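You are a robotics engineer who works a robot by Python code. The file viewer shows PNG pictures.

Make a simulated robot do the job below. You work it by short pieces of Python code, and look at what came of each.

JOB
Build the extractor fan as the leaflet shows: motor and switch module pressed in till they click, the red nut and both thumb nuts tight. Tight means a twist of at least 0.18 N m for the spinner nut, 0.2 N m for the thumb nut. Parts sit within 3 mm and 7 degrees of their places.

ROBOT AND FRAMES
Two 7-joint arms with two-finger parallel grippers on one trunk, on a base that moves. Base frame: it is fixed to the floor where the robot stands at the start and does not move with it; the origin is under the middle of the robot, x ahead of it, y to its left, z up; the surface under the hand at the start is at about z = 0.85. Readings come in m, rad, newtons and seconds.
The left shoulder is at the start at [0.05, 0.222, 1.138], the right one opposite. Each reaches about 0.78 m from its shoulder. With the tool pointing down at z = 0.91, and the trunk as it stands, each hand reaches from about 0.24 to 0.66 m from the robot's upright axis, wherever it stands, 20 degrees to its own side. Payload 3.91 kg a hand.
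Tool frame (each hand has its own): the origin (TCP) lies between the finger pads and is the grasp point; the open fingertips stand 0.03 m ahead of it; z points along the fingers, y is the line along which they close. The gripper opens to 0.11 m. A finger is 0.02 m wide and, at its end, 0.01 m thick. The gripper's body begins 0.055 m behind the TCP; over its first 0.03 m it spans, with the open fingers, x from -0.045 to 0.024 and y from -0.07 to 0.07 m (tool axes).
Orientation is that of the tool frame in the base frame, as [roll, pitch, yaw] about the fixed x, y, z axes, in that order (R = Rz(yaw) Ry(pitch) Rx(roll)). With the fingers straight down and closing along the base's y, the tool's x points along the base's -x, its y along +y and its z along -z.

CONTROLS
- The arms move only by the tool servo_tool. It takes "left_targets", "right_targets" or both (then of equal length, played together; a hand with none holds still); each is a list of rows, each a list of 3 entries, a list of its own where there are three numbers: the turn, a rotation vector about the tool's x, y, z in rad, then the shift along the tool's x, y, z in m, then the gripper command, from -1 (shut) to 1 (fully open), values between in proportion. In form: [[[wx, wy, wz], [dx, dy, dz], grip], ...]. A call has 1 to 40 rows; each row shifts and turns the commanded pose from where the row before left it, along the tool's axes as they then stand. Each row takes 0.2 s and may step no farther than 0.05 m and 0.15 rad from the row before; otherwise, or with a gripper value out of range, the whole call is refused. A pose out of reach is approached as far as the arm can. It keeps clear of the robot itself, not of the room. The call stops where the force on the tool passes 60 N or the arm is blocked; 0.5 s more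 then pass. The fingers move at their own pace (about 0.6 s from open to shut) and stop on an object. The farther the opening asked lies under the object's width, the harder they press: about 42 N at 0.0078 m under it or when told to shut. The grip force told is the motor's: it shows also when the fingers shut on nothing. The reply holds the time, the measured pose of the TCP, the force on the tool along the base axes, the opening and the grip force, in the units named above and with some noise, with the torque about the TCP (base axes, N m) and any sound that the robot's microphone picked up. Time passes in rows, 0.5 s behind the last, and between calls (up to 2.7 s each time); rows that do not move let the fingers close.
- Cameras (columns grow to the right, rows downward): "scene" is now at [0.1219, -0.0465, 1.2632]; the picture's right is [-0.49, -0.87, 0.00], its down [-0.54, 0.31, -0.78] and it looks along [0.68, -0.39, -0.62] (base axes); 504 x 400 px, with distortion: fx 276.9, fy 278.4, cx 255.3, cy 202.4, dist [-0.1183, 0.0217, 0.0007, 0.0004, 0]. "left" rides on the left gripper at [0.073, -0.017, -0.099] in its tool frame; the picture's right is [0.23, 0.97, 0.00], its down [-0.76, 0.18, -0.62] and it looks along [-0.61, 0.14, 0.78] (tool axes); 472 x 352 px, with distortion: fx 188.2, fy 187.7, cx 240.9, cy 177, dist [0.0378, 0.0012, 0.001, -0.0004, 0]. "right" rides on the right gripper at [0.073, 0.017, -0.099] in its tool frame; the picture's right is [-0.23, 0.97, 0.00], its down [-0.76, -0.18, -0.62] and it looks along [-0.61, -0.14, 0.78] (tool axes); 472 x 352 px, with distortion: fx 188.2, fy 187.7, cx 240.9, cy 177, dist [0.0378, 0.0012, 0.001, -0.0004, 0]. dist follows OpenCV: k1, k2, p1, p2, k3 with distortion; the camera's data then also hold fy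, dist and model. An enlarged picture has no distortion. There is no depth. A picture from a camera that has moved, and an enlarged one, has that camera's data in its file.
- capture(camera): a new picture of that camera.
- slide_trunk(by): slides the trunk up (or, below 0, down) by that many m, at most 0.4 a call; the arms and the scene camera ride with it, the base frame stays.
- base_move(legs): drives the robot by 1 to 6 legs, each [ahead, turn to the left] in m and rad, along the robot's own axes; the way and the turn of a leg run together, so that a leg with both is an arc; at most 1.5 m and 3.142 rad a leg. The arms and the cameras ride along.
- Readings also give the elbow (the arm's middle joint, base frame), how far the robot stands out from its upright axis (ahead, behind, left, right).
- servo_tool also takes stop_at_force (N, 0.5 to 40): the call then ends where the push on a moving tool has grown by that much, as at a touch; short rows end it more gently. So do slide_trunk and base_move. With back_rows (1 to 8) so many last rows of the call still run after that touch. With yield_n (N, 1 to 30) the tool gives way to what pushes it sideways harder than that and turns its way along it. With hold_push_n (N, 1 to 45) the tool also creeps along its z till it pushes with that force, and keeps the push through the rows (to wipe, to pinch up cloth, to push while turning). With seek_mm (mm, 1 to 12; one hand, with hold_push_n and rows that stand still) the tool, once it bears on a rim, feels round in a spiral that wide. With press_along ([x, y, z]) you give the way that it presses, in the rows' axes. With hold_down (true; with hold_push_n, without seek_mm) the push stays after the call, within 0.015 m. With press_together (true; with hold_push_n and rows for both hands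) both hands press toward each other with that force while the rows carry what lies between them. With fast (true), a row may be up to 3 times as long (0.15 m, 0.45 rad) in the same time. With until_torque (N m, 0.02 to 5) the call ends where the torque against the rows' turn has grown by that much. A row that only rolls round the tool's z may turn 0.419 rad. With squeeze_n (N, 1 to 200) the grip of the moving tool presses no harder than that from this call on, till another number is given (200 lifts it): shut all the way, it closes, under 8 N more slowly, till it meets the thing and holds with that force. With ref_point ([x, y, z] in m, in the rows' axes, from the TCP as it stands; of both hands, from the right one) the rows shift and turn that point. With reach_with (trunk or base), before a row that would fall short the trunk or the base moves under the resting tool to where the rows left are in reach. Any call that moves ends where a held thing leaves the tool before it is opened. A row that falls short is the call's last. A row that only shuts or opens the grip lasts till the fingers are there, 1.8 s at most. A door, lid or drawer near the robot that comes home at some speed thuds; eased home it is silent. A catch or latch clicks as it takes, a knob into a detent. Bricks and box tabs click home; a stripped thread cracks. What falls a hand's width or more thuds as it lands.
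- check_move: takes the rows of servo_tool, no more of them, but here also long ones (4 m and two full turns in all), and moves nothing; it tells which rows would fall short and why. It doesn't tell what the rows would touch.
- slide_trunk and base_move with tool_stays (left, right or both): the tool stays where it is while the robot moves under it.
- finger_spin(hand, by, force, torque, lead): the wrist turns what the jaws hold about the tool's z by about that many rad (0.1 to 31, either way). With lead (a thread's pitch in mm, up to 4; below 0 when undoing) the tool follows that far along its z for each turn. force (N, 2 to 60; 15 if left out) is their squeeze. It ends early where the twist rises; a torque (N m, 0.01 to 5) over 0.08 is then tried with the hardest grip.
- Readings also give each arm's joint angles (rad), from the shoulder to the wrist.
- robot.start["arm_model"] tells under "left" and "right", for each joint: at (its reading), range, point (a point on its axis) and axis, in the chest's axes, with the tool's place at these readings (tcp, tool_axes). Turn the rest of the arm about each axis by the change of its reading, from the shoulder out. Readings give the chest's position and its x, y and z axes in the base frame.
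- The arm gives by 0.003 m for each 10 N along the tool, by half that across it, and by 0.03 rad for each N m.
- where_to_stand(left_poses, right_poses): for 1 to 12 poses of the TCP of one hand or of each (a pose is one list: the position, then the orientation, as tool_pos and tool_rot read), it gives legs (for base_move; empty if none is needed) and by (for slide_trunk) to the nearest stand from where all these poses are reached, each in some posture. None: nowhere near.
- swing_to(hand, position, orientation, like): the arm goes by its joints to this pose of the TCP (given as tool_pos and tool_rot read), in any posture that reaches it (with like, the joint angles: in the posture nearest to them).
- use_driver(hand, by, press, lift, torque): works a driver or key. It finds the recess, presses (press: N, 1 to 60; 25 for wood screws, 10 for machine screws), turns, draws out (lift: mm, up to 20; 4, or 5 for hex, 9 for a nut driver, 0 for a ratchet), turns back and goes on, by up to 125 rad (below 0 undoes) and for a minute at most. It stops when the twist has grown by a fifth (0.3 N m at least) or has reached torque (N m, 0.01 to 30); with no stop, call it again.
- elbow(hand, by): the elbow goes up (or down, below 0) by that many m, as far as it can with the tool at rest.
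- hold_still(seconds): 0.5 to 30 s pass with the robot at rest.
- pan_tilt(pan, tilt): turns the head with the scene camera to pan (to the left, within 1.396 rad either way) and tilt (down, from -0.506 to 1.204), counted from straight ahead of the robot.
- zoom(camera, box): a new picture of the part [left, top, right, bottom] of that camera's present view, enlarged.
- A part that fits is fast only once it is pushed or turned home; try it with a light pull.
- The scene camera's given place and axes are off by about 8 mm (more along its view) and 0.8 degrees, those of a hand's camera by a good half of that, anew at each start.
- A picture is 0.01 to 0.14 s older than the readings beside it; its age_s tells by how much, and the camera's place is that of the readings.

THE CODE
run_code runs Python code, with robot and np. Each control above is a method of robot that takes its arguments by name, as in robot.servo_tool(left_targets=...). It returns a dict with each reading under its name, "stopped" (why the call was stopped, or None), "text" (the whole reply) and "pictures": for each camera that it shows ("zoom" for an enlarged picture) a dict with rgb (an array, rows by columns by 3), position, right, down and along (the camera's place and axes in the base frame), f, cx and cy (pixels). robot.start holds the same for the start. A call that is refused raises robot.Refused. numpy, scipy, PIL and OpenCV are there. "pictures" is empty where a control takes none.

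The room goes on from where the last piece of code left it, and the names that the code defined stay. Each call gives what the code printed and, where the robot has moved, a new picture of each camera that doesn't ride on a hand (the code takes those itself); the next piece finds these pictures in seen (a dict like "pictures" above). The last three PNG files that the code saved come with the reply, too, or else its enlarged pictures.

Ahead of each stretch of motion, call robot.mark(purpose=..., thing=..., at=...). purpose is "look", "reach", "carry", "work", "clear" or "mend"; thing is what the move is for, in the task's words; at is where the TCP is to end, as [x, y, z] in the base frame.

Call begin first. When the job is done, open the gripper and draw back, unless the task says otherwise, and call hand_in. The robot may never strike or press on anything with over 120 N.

Request:
begin()

```text
The code runs in /workdir/runs/start0.
time: 0.0
left_tool_pos: [0.4324, 0.0124, 1.2333]
left_tool_rot: [-3.141, 0.0, -3.141]
left_wrist_force: [0.0, 0.0, 0.0]
left_moment: [0.01, 0.02, -0.01]
left_opening: 0.1099
left_gripper_force: 0.0
left_joint angles: [2.168, 0.117, -1.487, 1.087, -1.087, 1.96, -2.049]
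left_elbow: [0.2971, 0.2391, 1.3056]
right_tool_pos: [0.3482, -0.3098, 1.2464]
right_tool_rot: [3.141, -0.001, 3.141]
right_wrist_force: [-0.8, -0.4, 0.2]
right_moment: [-0.06, -0.01, 0.02]
right_opening: 0.1097
right_gripper_force: 0.0
right_joint angles: [-0.195, 2.311, 0.707, 1.63, -0.784, 1.857, -2.616]
right_elbow: [0.1078, -0.4342, 1.3392]
trunk travel left (down, up): [-0.38, 0.103]
robot x, y, heading: [-0.0015, -0.0011, 0.001]
stands out: [0.478, 0.293, 0.302, 0.507]
chest position: [0.0001, -0.0005, 1.1374]
chest axes: [[1.0, 0.0, 0.0], [0.0, 1.0, 0.0], [0.0, 0.0, 1.0]]
head pan, tilt: [-0.517, 0.674]
at 0 s; pictures: scene
```

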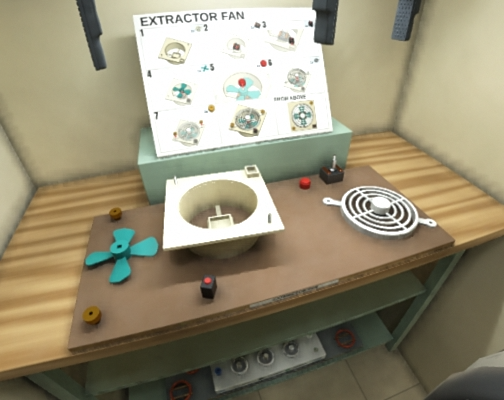

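```python
print(robot.start.keys())
print(robot.start["arm_model"])
from PIL import Image
def sv(p,name,scale=1):
    im=Image.fromarray(p['rgb'])
    if scale!=1: im=im.resize((int(im.width*scale),int(im.height*scale)),Image.LANCZOS)
    im.save(name)
r=robot.zoom(camera="scene",box=[130,0,340,160])
p=r['pictures']['zoom']; print({k:v for k,v in p.items() if k!='rgb'},p['rgb'].shape)
sv(p,'a.png',2)
print({k:v for k,v in robot.start['pictures']['scene'].items() if k!='rgb'})
```

```text
dict_keys(['stopped', 'text', 'time', 'left_tool_pos', 'left_tool_rot', 'left_wrist_force', 'left_moment', 'left_opening', 'left_gripper_force', 'left_joint angles', 'left_elbow', 'right_tool_pos', 'right_tool_rot', 'right_wrist_force', 'right_moment', 'right_opening', 'right_gripper_force', 'right_joint angles', 'right_elbow', 'trunk travel left (down, up)', 'robot x, y, heading', 'stands out', 'chest position', 'chest axes', 'head pan, tilt', 'pictures', 'arm_model'])
{'left': {'at': [2.16787, 0.11729, -1.48632, 1.08647, -1.08682, 1.96053, -2.04884], 'range': [[-1.15192, 2.96706], [-0.40143, 2.56563], [-2.56563, 2.56563], [0.03491, 2.51327], [-2.86234, 2.86234], [-2.00713, 2.00713], [-3.00197, 3.00197]], 'point': [[0.05, 0.1578, 0.0], [0.05, 0.2222, 0.0], [0.1233, 0.2327, 0.0498], [0.2954, 0.2372, 0.1689], [0.3487, 0.1728, 0.2125], [0.4321, 0.012, 0.2868], [0.4321, 0.012, 0.2318]], 'axis': [[0.0, -1.0, 0.0], [-0.5622, 0.0, 0.827], [-0.8213, -0.1169, -0.5583], [0.5683, -0.0838, -0.8185], [-0.4257, 0.8214, -0.3797], [0.8877, 0.4604, 0.0008], [-0.0006, -0.0006, 1.0]], 'slides': [False, False, False, False, False, False, False], 'tcp': [0.4322, 0.0121, 0.0968], 'tool_axes': [[-1.0, -0.0003, -0.0006], [-0.0003, 1.0, 0.0006], [0.0006, 0.0006, -1.0]]}, 'right': {'at': [-0.19635, 2.31169, 0.70773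, 1.62979, -0.78313, 1.85703, -2.61572], 'range': [[-1.15192, 2.96706], [-0.40143, 2.56563], [-2.56563, 2.56563], [0.03491, 2.51327], [-2.86234, 2.86234], [-2.00713, 2.00713], [-3.00197, 3.00197]], 'point': [[0.05, -0.1578, 0.0], [0.05, -0.2222, 0.0], [0.0618, -0.2881, 0.0591], [0.106, -0.4331, 0.2034], [0.186, -0.4029, 0.2431], [0.3485, -0.3086, 0.2984], [0.3485, -0.3086, 0.2434]], 'axis': [[0.0, -1.0, 0.0], [-0.9808, 0.0, 0.1951], [0.1316, -0.7379, 0.6619], [-0.5282, 0.5128, 0.6768], [0.8296, 0.4815, 0.2826], [-0.502, 0.8649, 0.0001], [0.0003, 0.0002, -1.0]], 'slides': [False, False, False, False, False, False, False], 'tcp': [0.3486, -0.3086, 0.1084], 'tool_axes': [[-1.0, -0.0001, -0.0003], [-0.0001, 1.0, 0.0002], [0.0003, 0.0002, -1.0]]}}
{'position': array([ 0.1219, -0.0465,  1.2632]), 'right': array([-0.4939, -0.8695,  0.    ]), 'down': array([-0.5421,  0.3079, -0.7819]), 'along': array([ 0.6799, -0.3862, -0.6234]), 'f': 608.9, 'cx': 302.6, 'cy': 487.4, 'age_s': 0.118} (396, 504, 3)
{'position': array([ 0.1219, -0.0465,  1.2632]), 'right': array([-0.4939, -0.8695,  0.    ]), 'down': array([-0.5421,  0.3079, -0.7819]), 'along': array([ 0.6799, -0.3862, -0.6234]), 'f': 276.9, 'cx': 255.3, 'cy': 202.4, 'fy': 278.4, 'dist': array([-0.1183,  0.0217,  0.0007,  0.0004,  0.    ]), 'model': 'radial', 'age_s': 0.118}
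at 0 s; pictures: a.png
```

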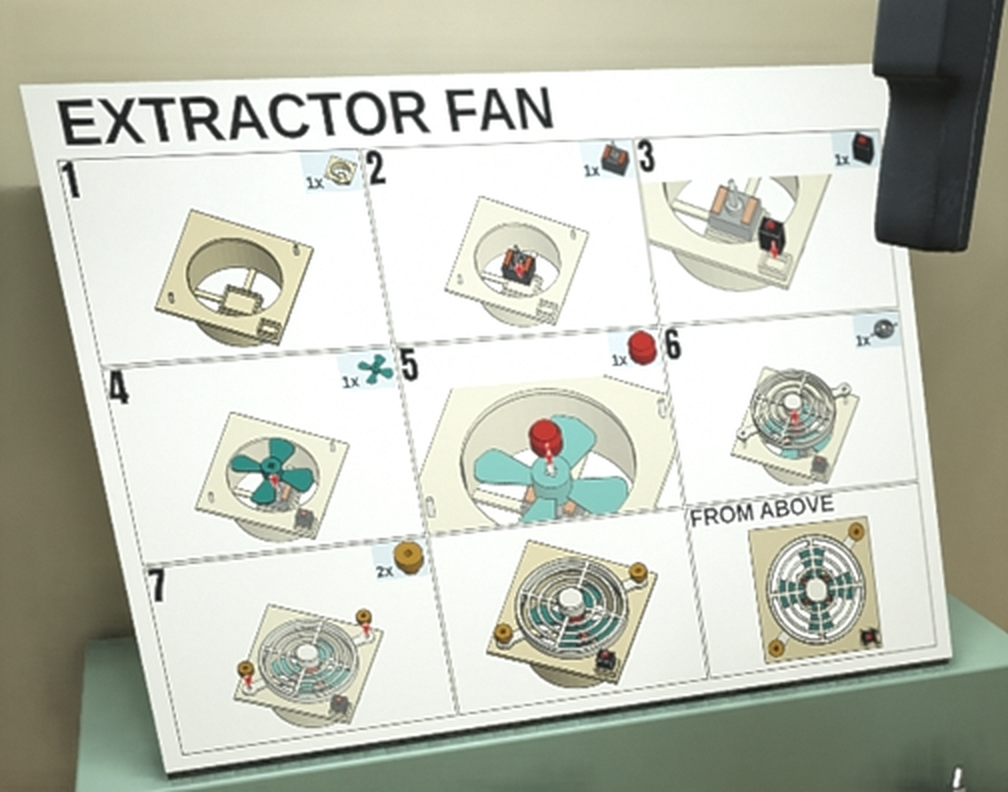

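```python
def zm(box,name,cam="scene",scale=2):
    r=robot.zoom(camera=cam,box=[float(b) for b in box]); p=r['pictures']['zoom']; sv(p,name,scale); return p
zm([200,20,280,80],'a.png')
zm([250,10,320,66],'b.png')
zm([265,88,335,144],'c.png')
```

```text
at 0 s; pictures: a.png, b.png, c.png
```

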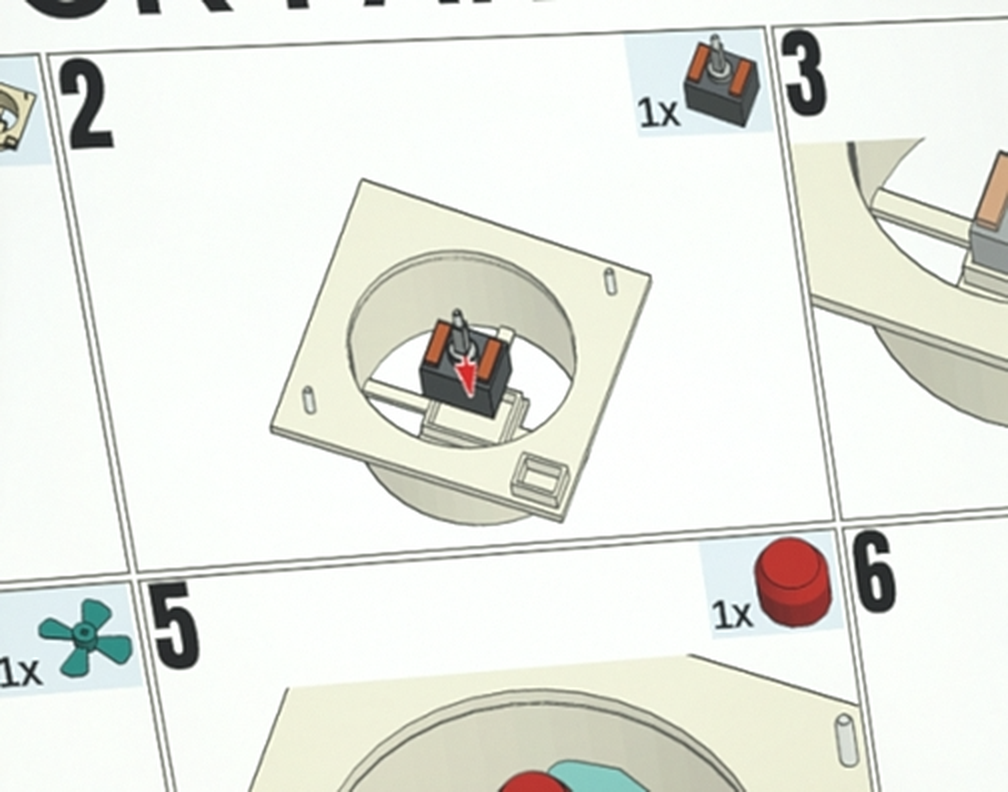

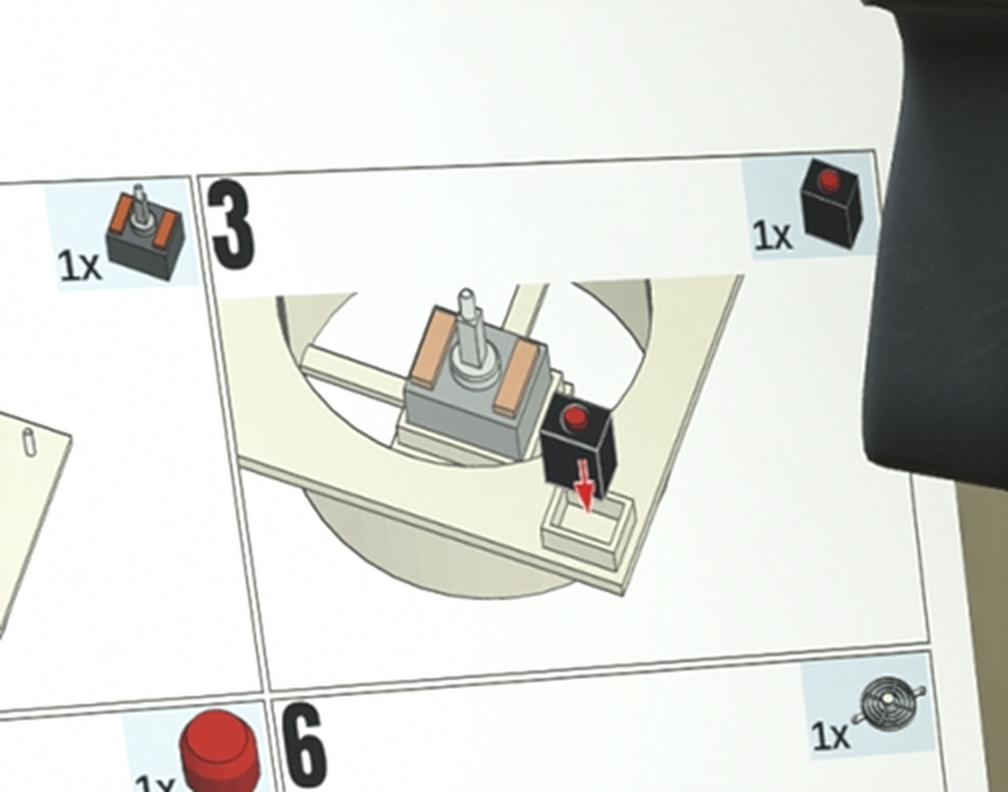

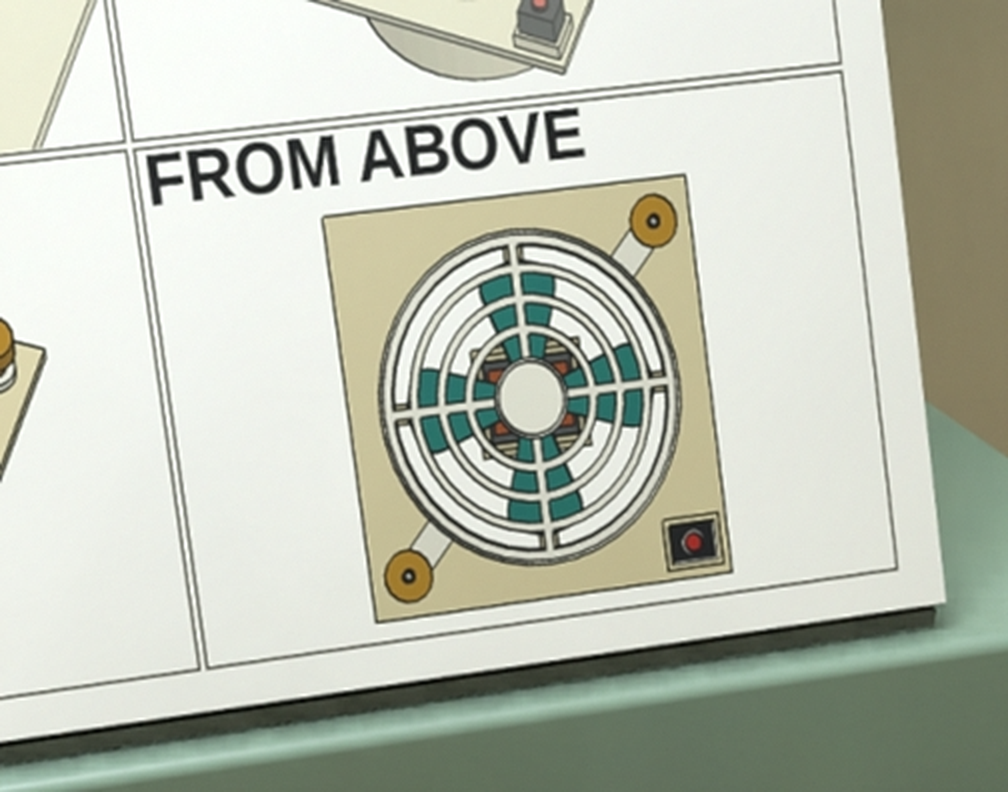

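```python
zm([146,62,216,118],'a.png')
zm([210,55,280,111],'b.png')
zm([160,95,280,155],'c.png')
```

```text
at 0 s; pictures: a.png, b.png, c.png
```

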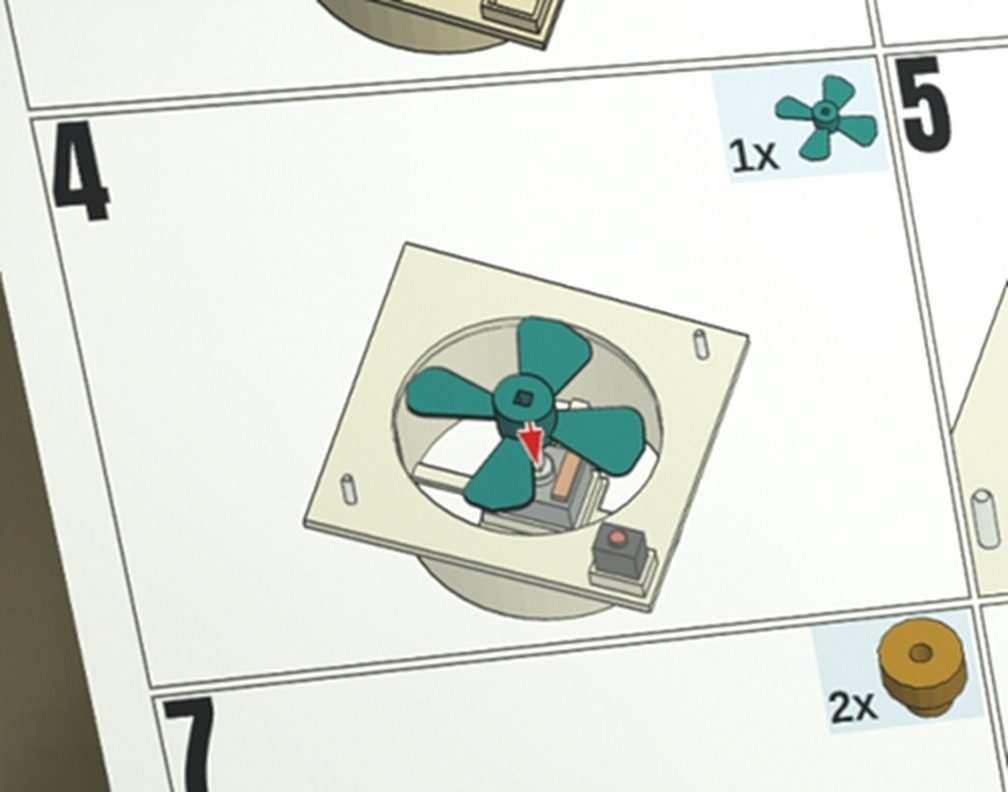

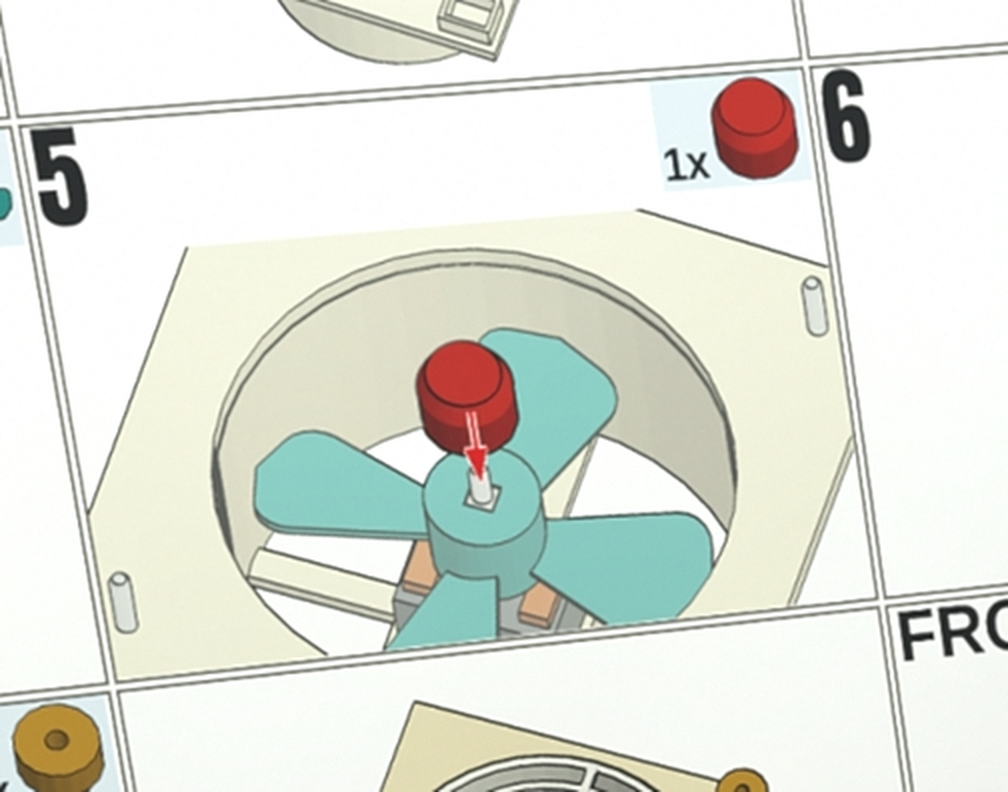

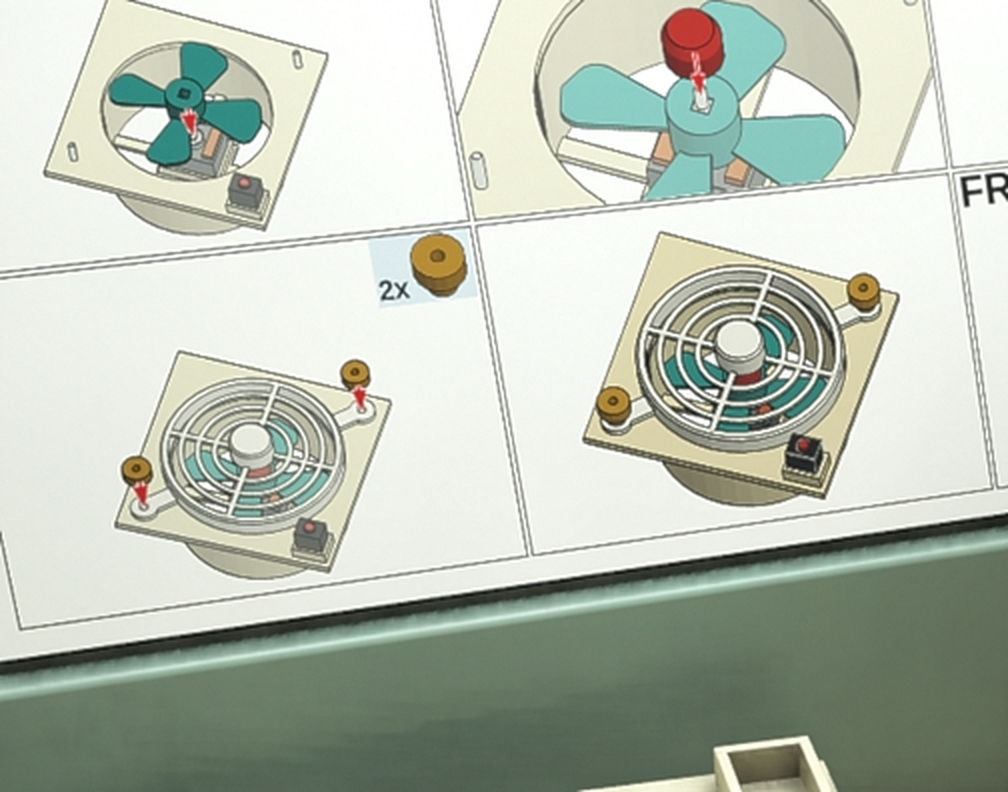

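```python
zH=zm([150,155,300,275],'a.png')
zM=zm([290,145,360,201],'b.png')
zS=zm([175,260,245,316],'c.png')
```

```text
at 0 s; pictures: a.png, b.png, c.png
```

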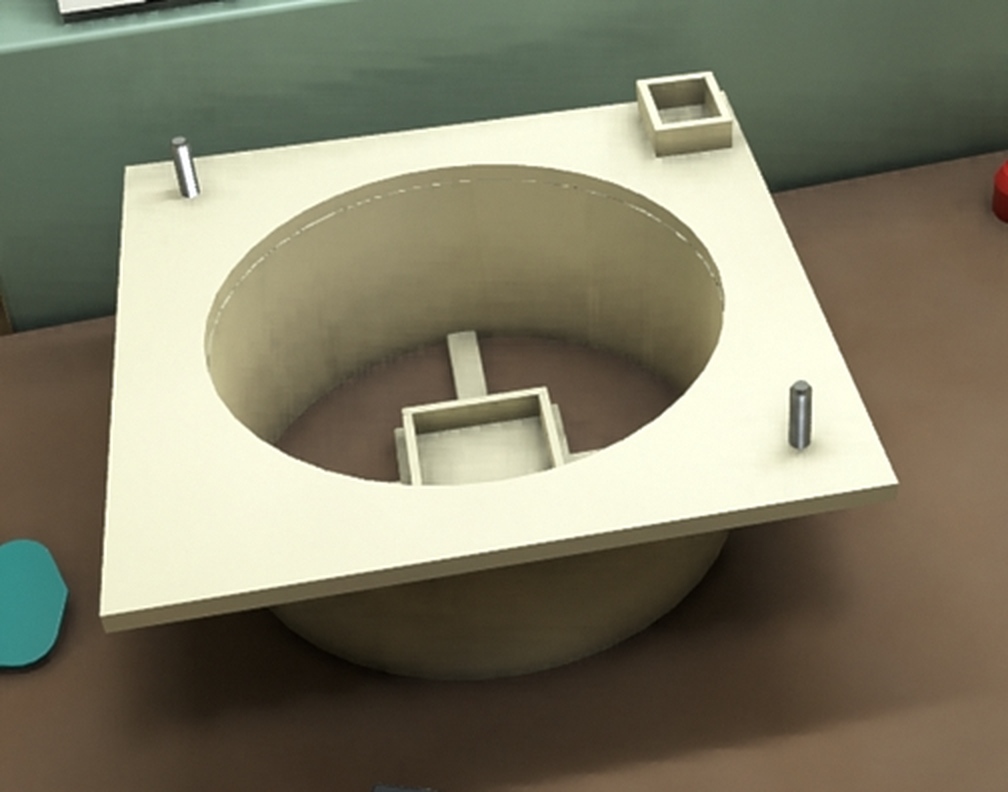

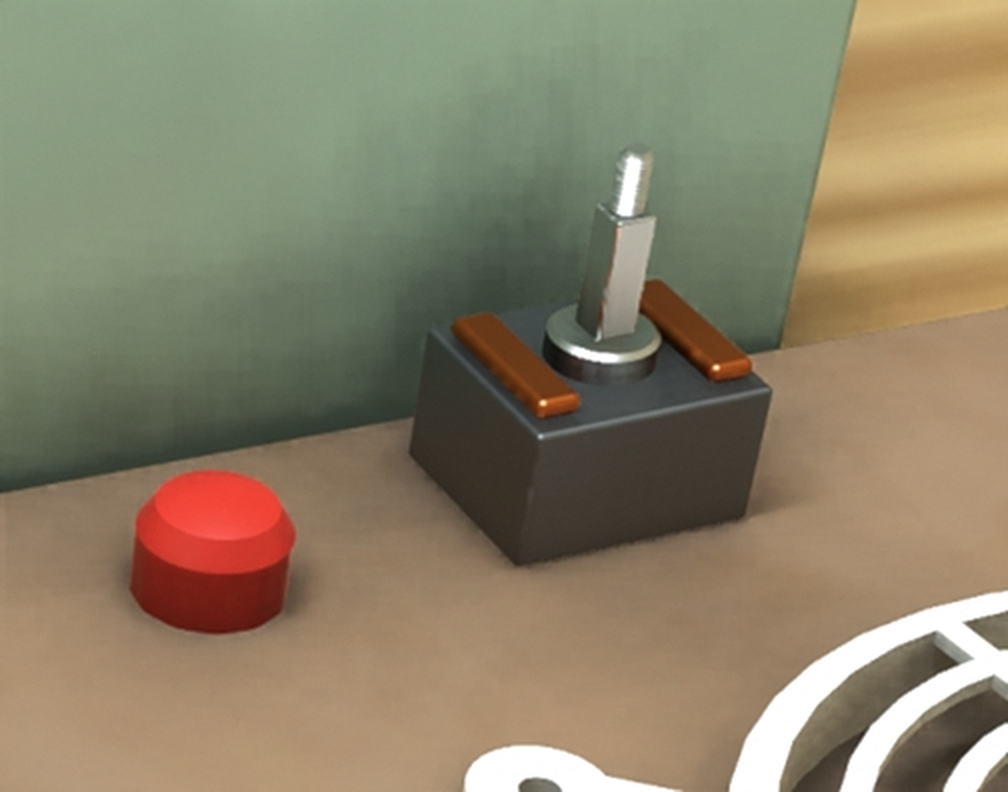

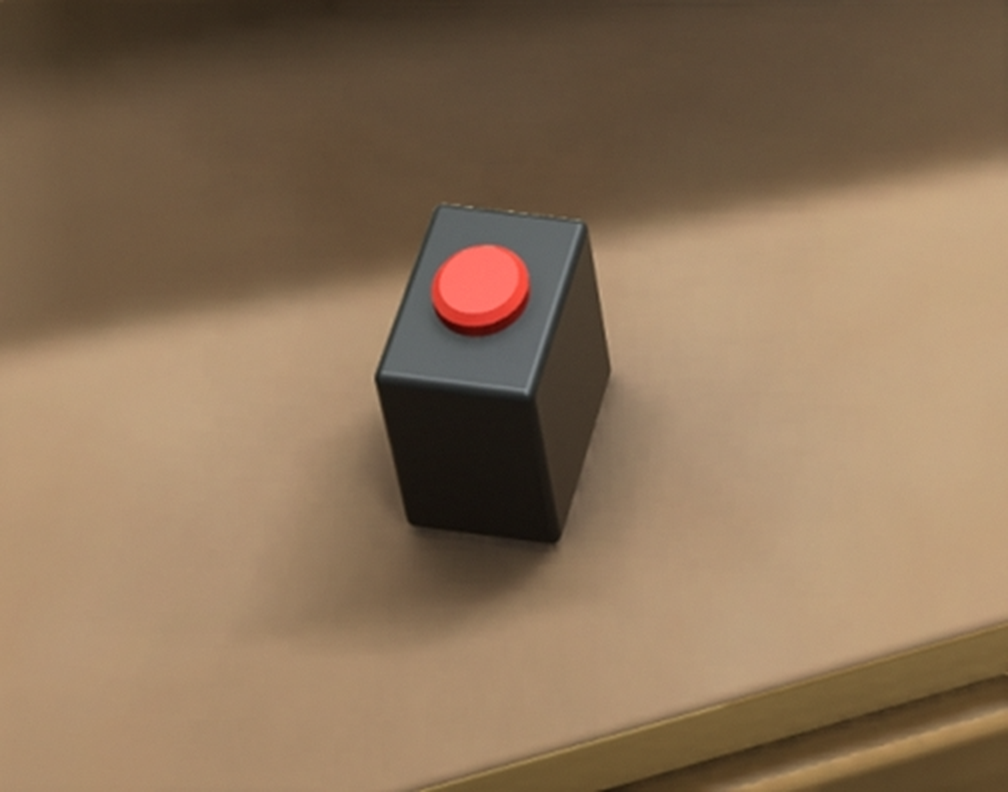

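```python
cL0=robot.capture(camera="left")['pictures']['left']; cR0=robot.capture(camera="right")['pictures']['right']
sv(cL0,'a.png',2); sv(cR0,'b.png',2)
zB=zm([70,195,180,335],'c.png')
print({k:v for k,v in cL0.items() if k!='rgb'})
print({k:v for k,v in cR0.items() if k!='rgb'})
```

```text
{'position': array([ 0.3571, -0.0041,  1.3335]), 'right': array([-0.2286,  0.9735,  0.0012]), 'down': array([0.7612, 0.178 , 0.6236]), 'along': array([ 0.6069,  0.1436, -0.7817]), 'f': 188.2, 'cx': 240.9, 'cy': 177.0, 'fy': 187.7, 'dist': array([ 0.0378,  0.0012,  0.001 , -0.0004,  0.    ]), 'model': 'radial', 'age_s': 0.107}
{'position': array([ 0.2763, -0.2906,  1.3453]), 'right': array([ 0.2274,  0.9739, -0.001 ]), 'down': array([ 0.7618, -0.1772,  0.6232]), 'along': array([ 0.6067, -0.1425, -0.7821]), 'f': 188.2, 'cx': 240.9, 'cy': 177.0, 'fy': 187.7, 'dist': array([ 0.0378,  0.0012,  0.001 , -0.0004,  0.    ]), 'model': 'radial', 'age_s': 0.114}
at 0 s; pictures: a.png, b.png, c.png
```

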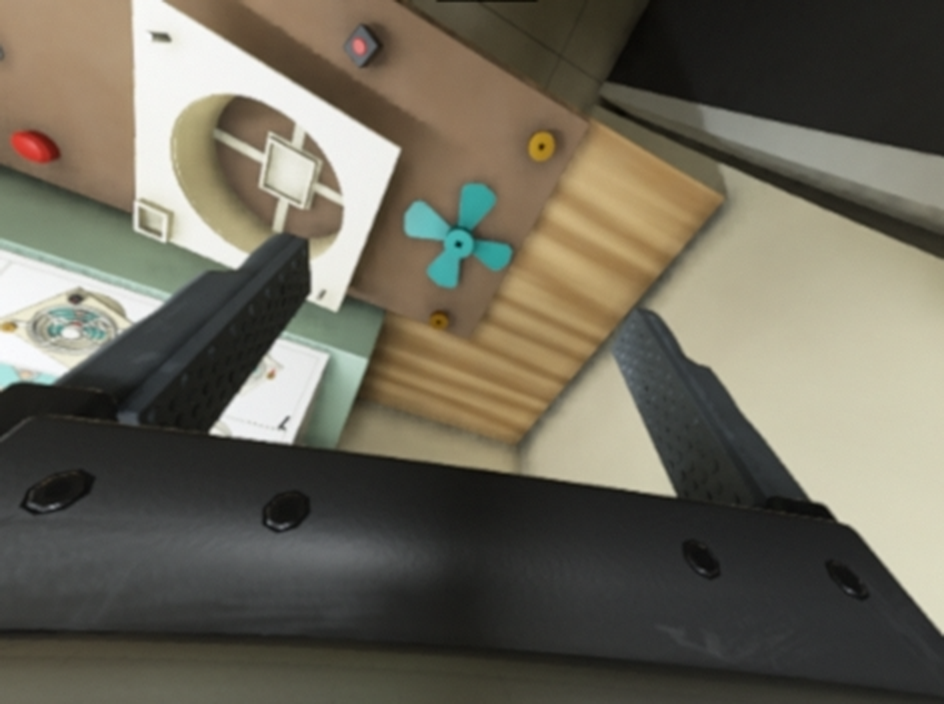

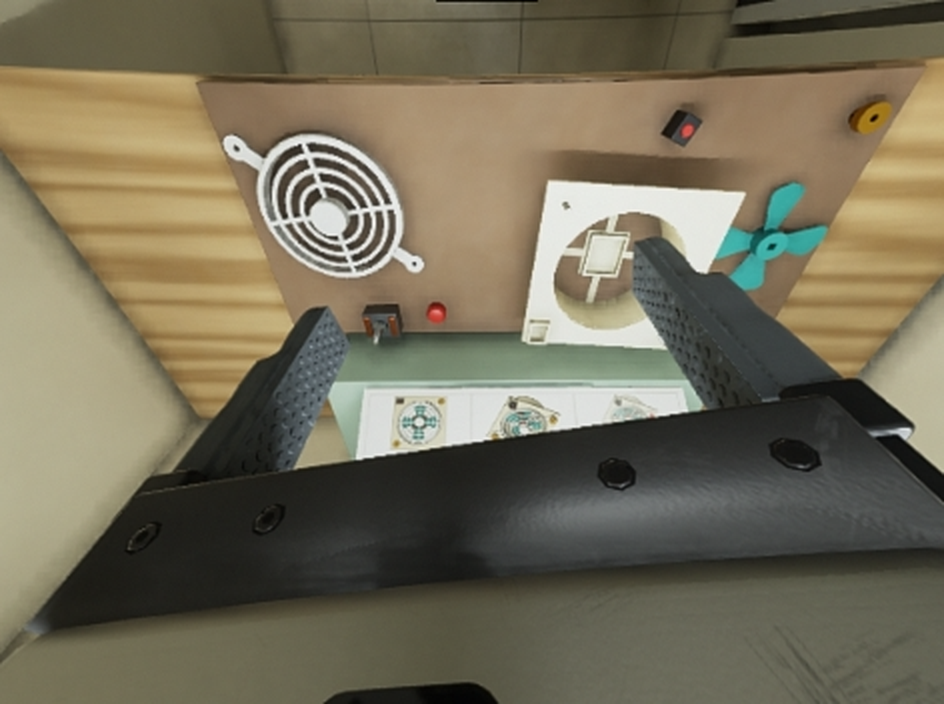

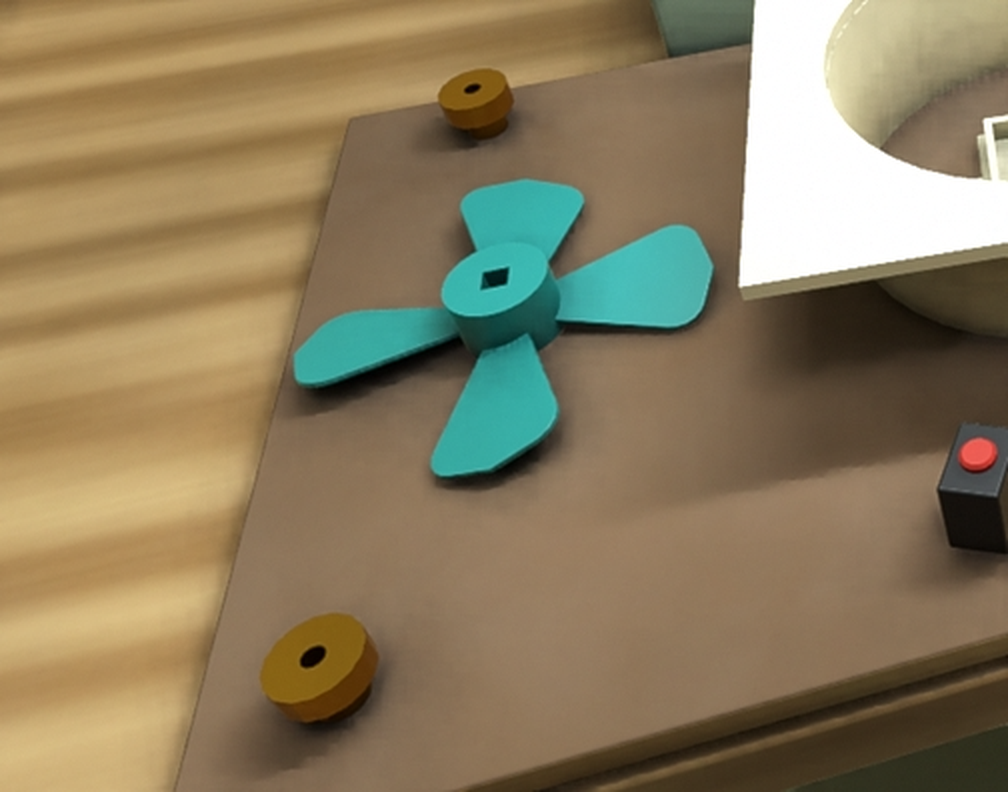

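```python
import cv2
from scipy.spatial.transform import Rotation as Rot
from scipy.optimize import least_squares
np.set_printoptions(precision=4,suppress=True,linewidth=150)
def ray(p,uv):
    u,v=uv
    if 'dist' in p:
        K=np.array([[p['f'],0,p['cx']],[0,p['fy'],p['cy']],[0,0,1]])
        x,y=cv2.undistortPoints(np.array([[[u,v]]],float),K,np.array(p['dist'],float))[0,0]
    else: x=(u-p['cx'])/p['f']; y=(v-p['cy'])/p.get('fy',p['f'])
    d=np.array(p['right'])*x+np.array(p['down'])*y+np.array(p['along'])
    return np.array(p['position']),d/np.linalg.norm(d)
def tri(rs):
    A=np.zeros((3,3));b=np.zeros(3)
    for o,d in rs:
        M=np.eye(3)-np.outer(d,d);A+=M;b+=M@o
    X=np.linalg.solve(A,b)
    return X,[round(1000*np.linalg.norm(np.cross(X-o,d)),1) for o,d in rs]
def onz(p,uv,z):
    o,d=ray(p,uv); return o+d*(z-o[2])/d[2]
S0=robot.start['pictures']['scene']
h=lambda *a:np.array(a)/2
print('switch',tri([ray(zS,h(481,284)),ray(cL0,h(360,46)),ray(cR0,h(687,131))]))
print('blade',tri([ray(zB,h(496,278)),ray(cL0,h(458,244)),ray(cR0,h(771,246))]))
print('nut near',tri([ray(zB,h(313,656)),ray(cL0,h(541,146)),ray(cR0,h(873,117))]))
print('nut far',tri([ray(zB,h(472,88)),ray(cL0,h(439,321))]))
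print('red',tri([ray(zM,h(218,505)),ray(cL0,h(30,146)),ray(cR0,h(436,314))]))
print('motor tip',tri([ray(zM,h(636,150)),ray(cR0,h(376,342))]))
print('stud near',tri([ray(zH,h(800,385)),ray(cL0,h(152,36)),ray(cR0,h(568,207))]))
print('stud far',tri([ray(zH,h(179,141)),ray(cL0,h(319,299))]))
print('corner NL',tri([ray(zH,h(100,617)),ray(cL0,h(401,149)),ray(cR0,h(746,192))]))
print('corner NR',tri([ray(zH,h(898,484)),ray(cR0,h(548,180))]))
print('corner FL',tri([ray(zH,h(126,166)),ray(cL0,h(336,311))]))
print('grille',tri([ray(S0,(380,202)),ray(cR0,h(327,218))]))
print('mat NL',tri([ray(S0,(68,347)),ray(cL0,h(591,121)),ray(cR0,h(925,65))]))
print('mat NR',tri([ray(S0,(453,241)),ray(cR0,h(197,82))]))
print('mat FL',tri([ray(zB,h(350,118)),ray(cL0,h(472,338))]))
print('riser top R',tri([ray(S0,(352,133)),ray(cR0,h(330,381))]))
print('riser top L',tri([ray(S0,(139,166)),ray(cL0,h(367,358))]))
print('leaflet bot R',tri([ray(S0,(332,131)),ray(cR0,h(362,389))]))
print('leaflet bot L',tri([ray(S0,(158,156)),ray(cL0,h(329,353))]))
for uv in [(149,204),(345,170)]: print(onz(S0,uv,0.855))
```

```text
switch (array([ 0.3824, -0.1072,  0.9056]), [np.float64(2.2), np.float64(2.1), np.float64(3.3)])
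blade (array([0.5395, 0.0082, 0.8931]), [np.float64(3.5), np.float64(1.5), np.float64(2.6)])
nut near (array([0.4195, 0.0711, 0.8923]), [np.float64(3.0), np.float64(3.1), np.float64(2.7)])
nut far (array([0.6636, 0.0025, 0.8811]), [np.float64(2.8), np.float64(2.8)])
red (array([ 0.5416, -0.4209,  0.8927]), [np.float64(1.8), np.float64(0.9), np.float64(1.3)])
motor tip (array([ 0.5333, -0.4958,  0.9453]), [np.float64(1.9), np.float64(1.9)])
stud near (array([ 0.4097, -0.2362,  0.9657]), [np.float64(0.7), np.float64(0.2), np.float64(0.8)])
stud far (array([ 0.6156, -0.1354,  0.954 ]), [np.float64(0.8), np.float64(0.8)])
corner NL (array([ 0.4435, -0.061 ,  0.9428]), [np.float64(2.5), np.float64(1.7), np.float64(2.5)])
corner NR (array([ 0.3859, -0.2507,  0.9447]), [np.float64(1.6), np.float64(1.6)])
corner FL (array([ 0.642 , -0.1222,  0.9339]), [np.float64(0.3), np.float64(0.3)])
grille (array([ 0.3814, -0.4979,  0.9067]), [np.float64(0.0), np.float64(0.0)])
mat NL (array([0.3906, 0.1149, 0.8745]), [np.float64(3.7), np.float64(5.6), np.float64(2.9)])
mat NR (array([ 0.2403, -0.5724,  0.8752]), [np.float64(1.0), np.float64(1.0)])
mat FL (array([0.6973, 0.055 , 0.8607]), [np.float64(5.7), np.float64(5.7)])
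riser top R (array([ 0.5537, -0.5615,  0.9811]), [np.float64(4.2), np.float64(4.2)])
riser top L (array([ 0.6878, -0.0773,  0.9589]), [np.float64(0.6), np.float64(0.6)])
leaflet bot R (array([ 0.5813, -0.5259,  0.9807]), [np.float64(0.2), np.float64(0.2)])
leaflet bot L (array([ 0.6747, -0.1192,  0.9769]), [np.float64(1.5), np.float64(1.5)])
[ 0.6874 -0.0754  0.855 ]
[ 0.569  -0.5909  0.855 ]
at 0 s; pictures: none, as the robot has not moved
```

```python
pa=zm([200,0,472,200],'a.png','left')
pb=zm([250,0,472,120],'b.png','right')
pc=zm([100,200,504,400],'c.png','scene')
print(onz(cL0,h(724,198),0.865),onz(cL0,h(519,445),0.865), onz(cR0,h(200,417),0.865),onz(cR0,h(0,95),0.865))
def pose(x,y,z,yaw=0): return [x,y,z,np.pi,0,np.pi+yaw]
print(robot.where_to_stand(left_poses=[pose(.66,0,.9,-.3),pose(.615,-.135,.98,-.3),pose(.42,.07,.9),pose(.515,-.187,.95,-.3),pose(.41,-.236,.98,-.5)],right_poses=[pose(.533,-.496,.91,-.2),pose(.565,-.29,.99,-.3),pose(.38,-.107,.91)]))
```

```text
[0.426  0.3059 0.865 ] [0.9276 0.2057 0.865 ] [ 0.6756 -0.9157  0.865 ] [ 0.2132 -0.7736  0.865 ]
{'stopped': None, 'text': 'legs: [[0.0, -1.25], [0.2372, 0.0], [0.0, 1.25]]\nby: 0.0', 'legs': [[0.0, -1.25], [0.2372, 0.0], [0.0, 1.25]], 'by': 0.0, 'pictures': {}}
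at 0 s; pictures: scene, a.png, b.png, c.png
```

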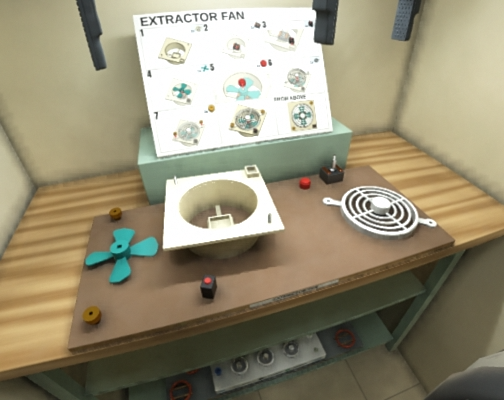

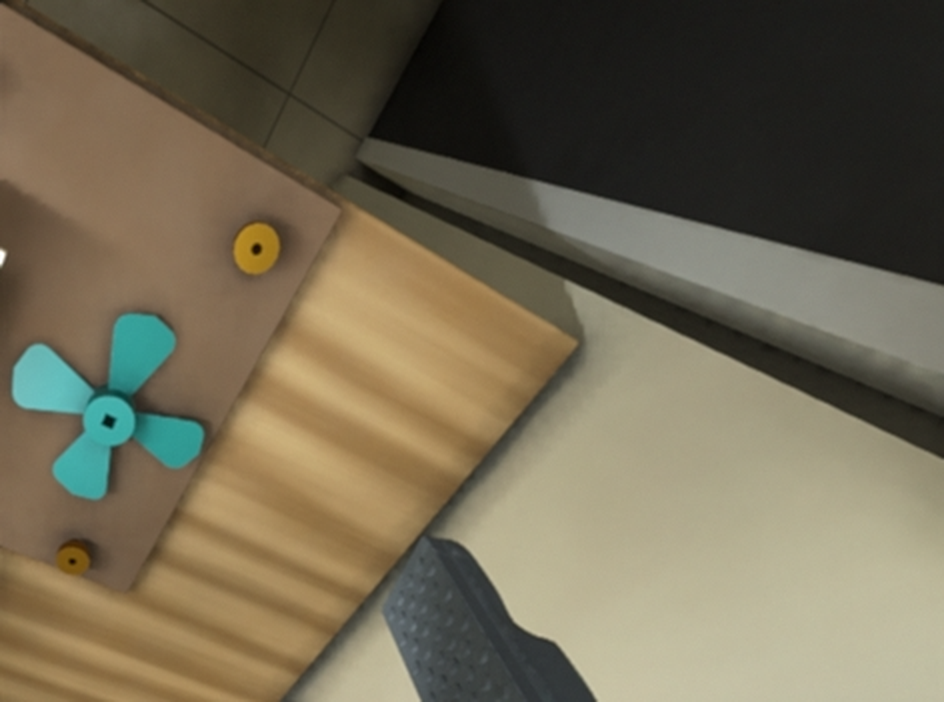

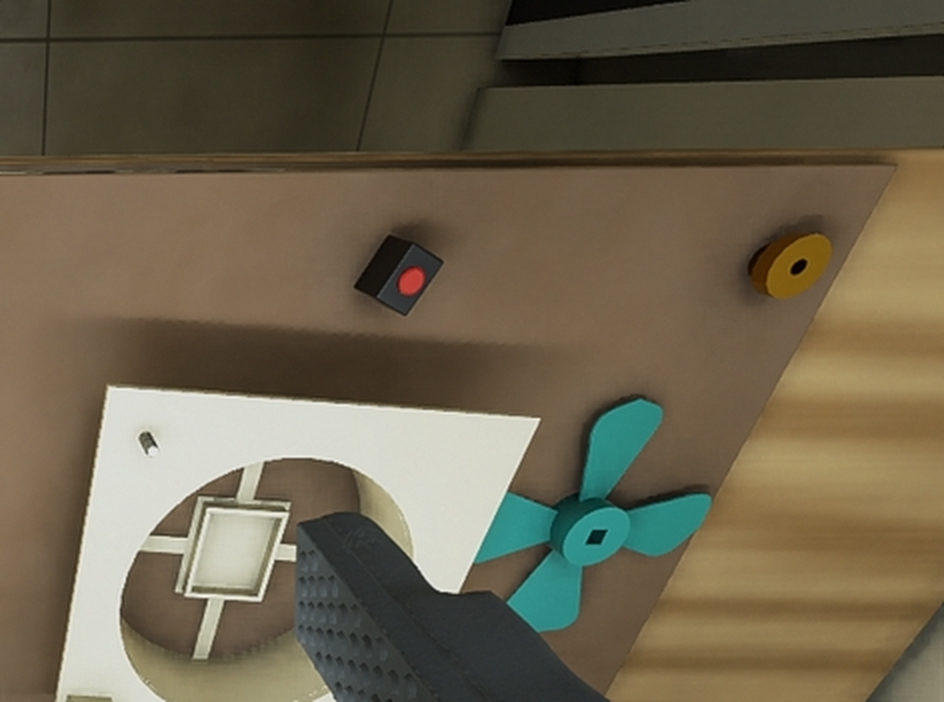

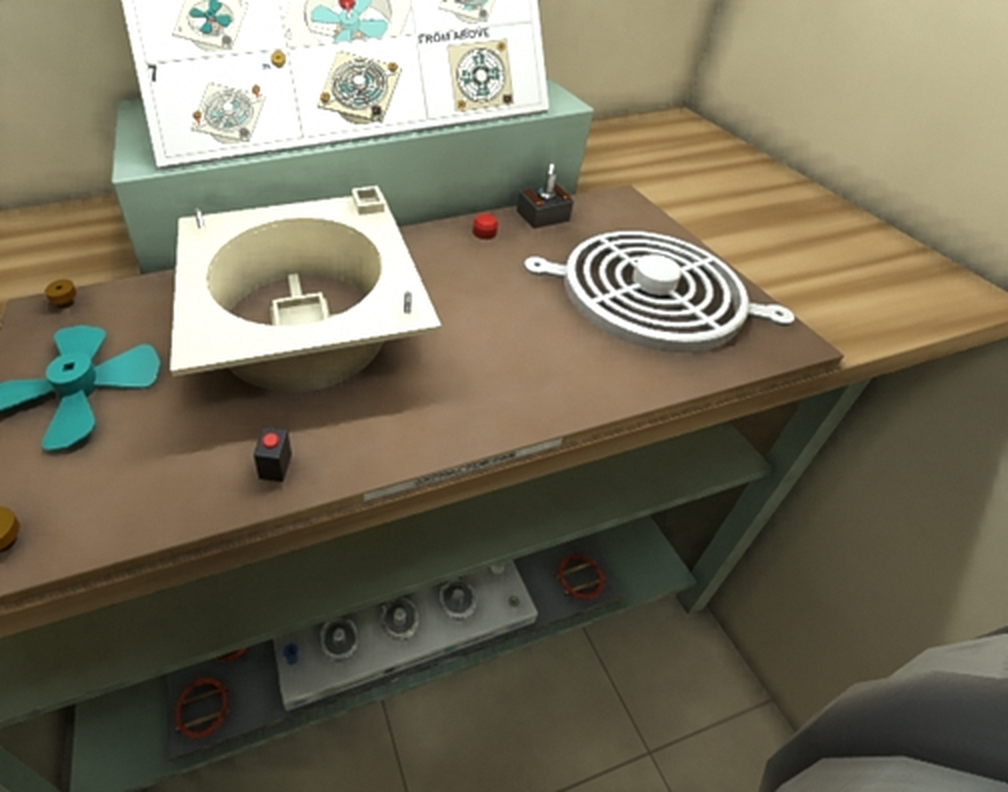

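```python
th=np.radians(-12.3)
def uv(X): return np.array([np.cos(th)*X[0]+np.sin(th)*X[1],-np.sin(th)*X[0]+np.cos(th)*X[1],X[2]])
print('leg',uv(onz(pc,h(693,614),0)),'wall R',uv(onz(pc,h(790,725),0)))
print('door foot',uv(onz(pa,h(358,158),0)),uv(onz(pa,h(440,0),0)),uv(onz(pb,h(497,60),0)),uv(onz(pb,h(480,90),0)))
for u in range(0,472,59): print(onz(cR0,(u,0),0.3),onz(cL0,(u,0),0.3))
zm([240,275,330,315],'a.png')
zG=zm([315,175,445,250],'b.png')
```

```text
leg [ 0.4244 -0.7577  0.    ] wall R [ 0.2266 -0.7943  0.    ]
door foot [0.2946 0.4234 0.    ] [0.0864 0.4161 0.    ] [0.3038 0.4272 0.    ] [0.332 0.417 0.   ]
[ 0.0202 -1.1876  0.3   ] [ 0.5236 -0.9068  0.3   ]
[ 0.0596 -0.9717  0.3   ] [ 0.464  -0.6991  0.3   ]
[ 0.103  -0.7496  0.3   ] [ 0.405  -0.4838  0.3   ]
[ 0.1504 -0.5229  0.3   ] [ 0.3476 -0.2625  0.3   ]
[ 0.2017 -0.2941  0.3   ] [ 0.2926 -0.0375  0.3   ]
[ 0.2564 -0.0659  0.3   ] [0.2408 0.1888 0.3   ]
[0.3137 0.1592 0.3   ] [0.1927 0.4136 0.3   ]
[0.3728 0.3787 0.3   ] [0.1485 0.6346 0.3   ]
at 0 s; pictures: a.png, b.png
```

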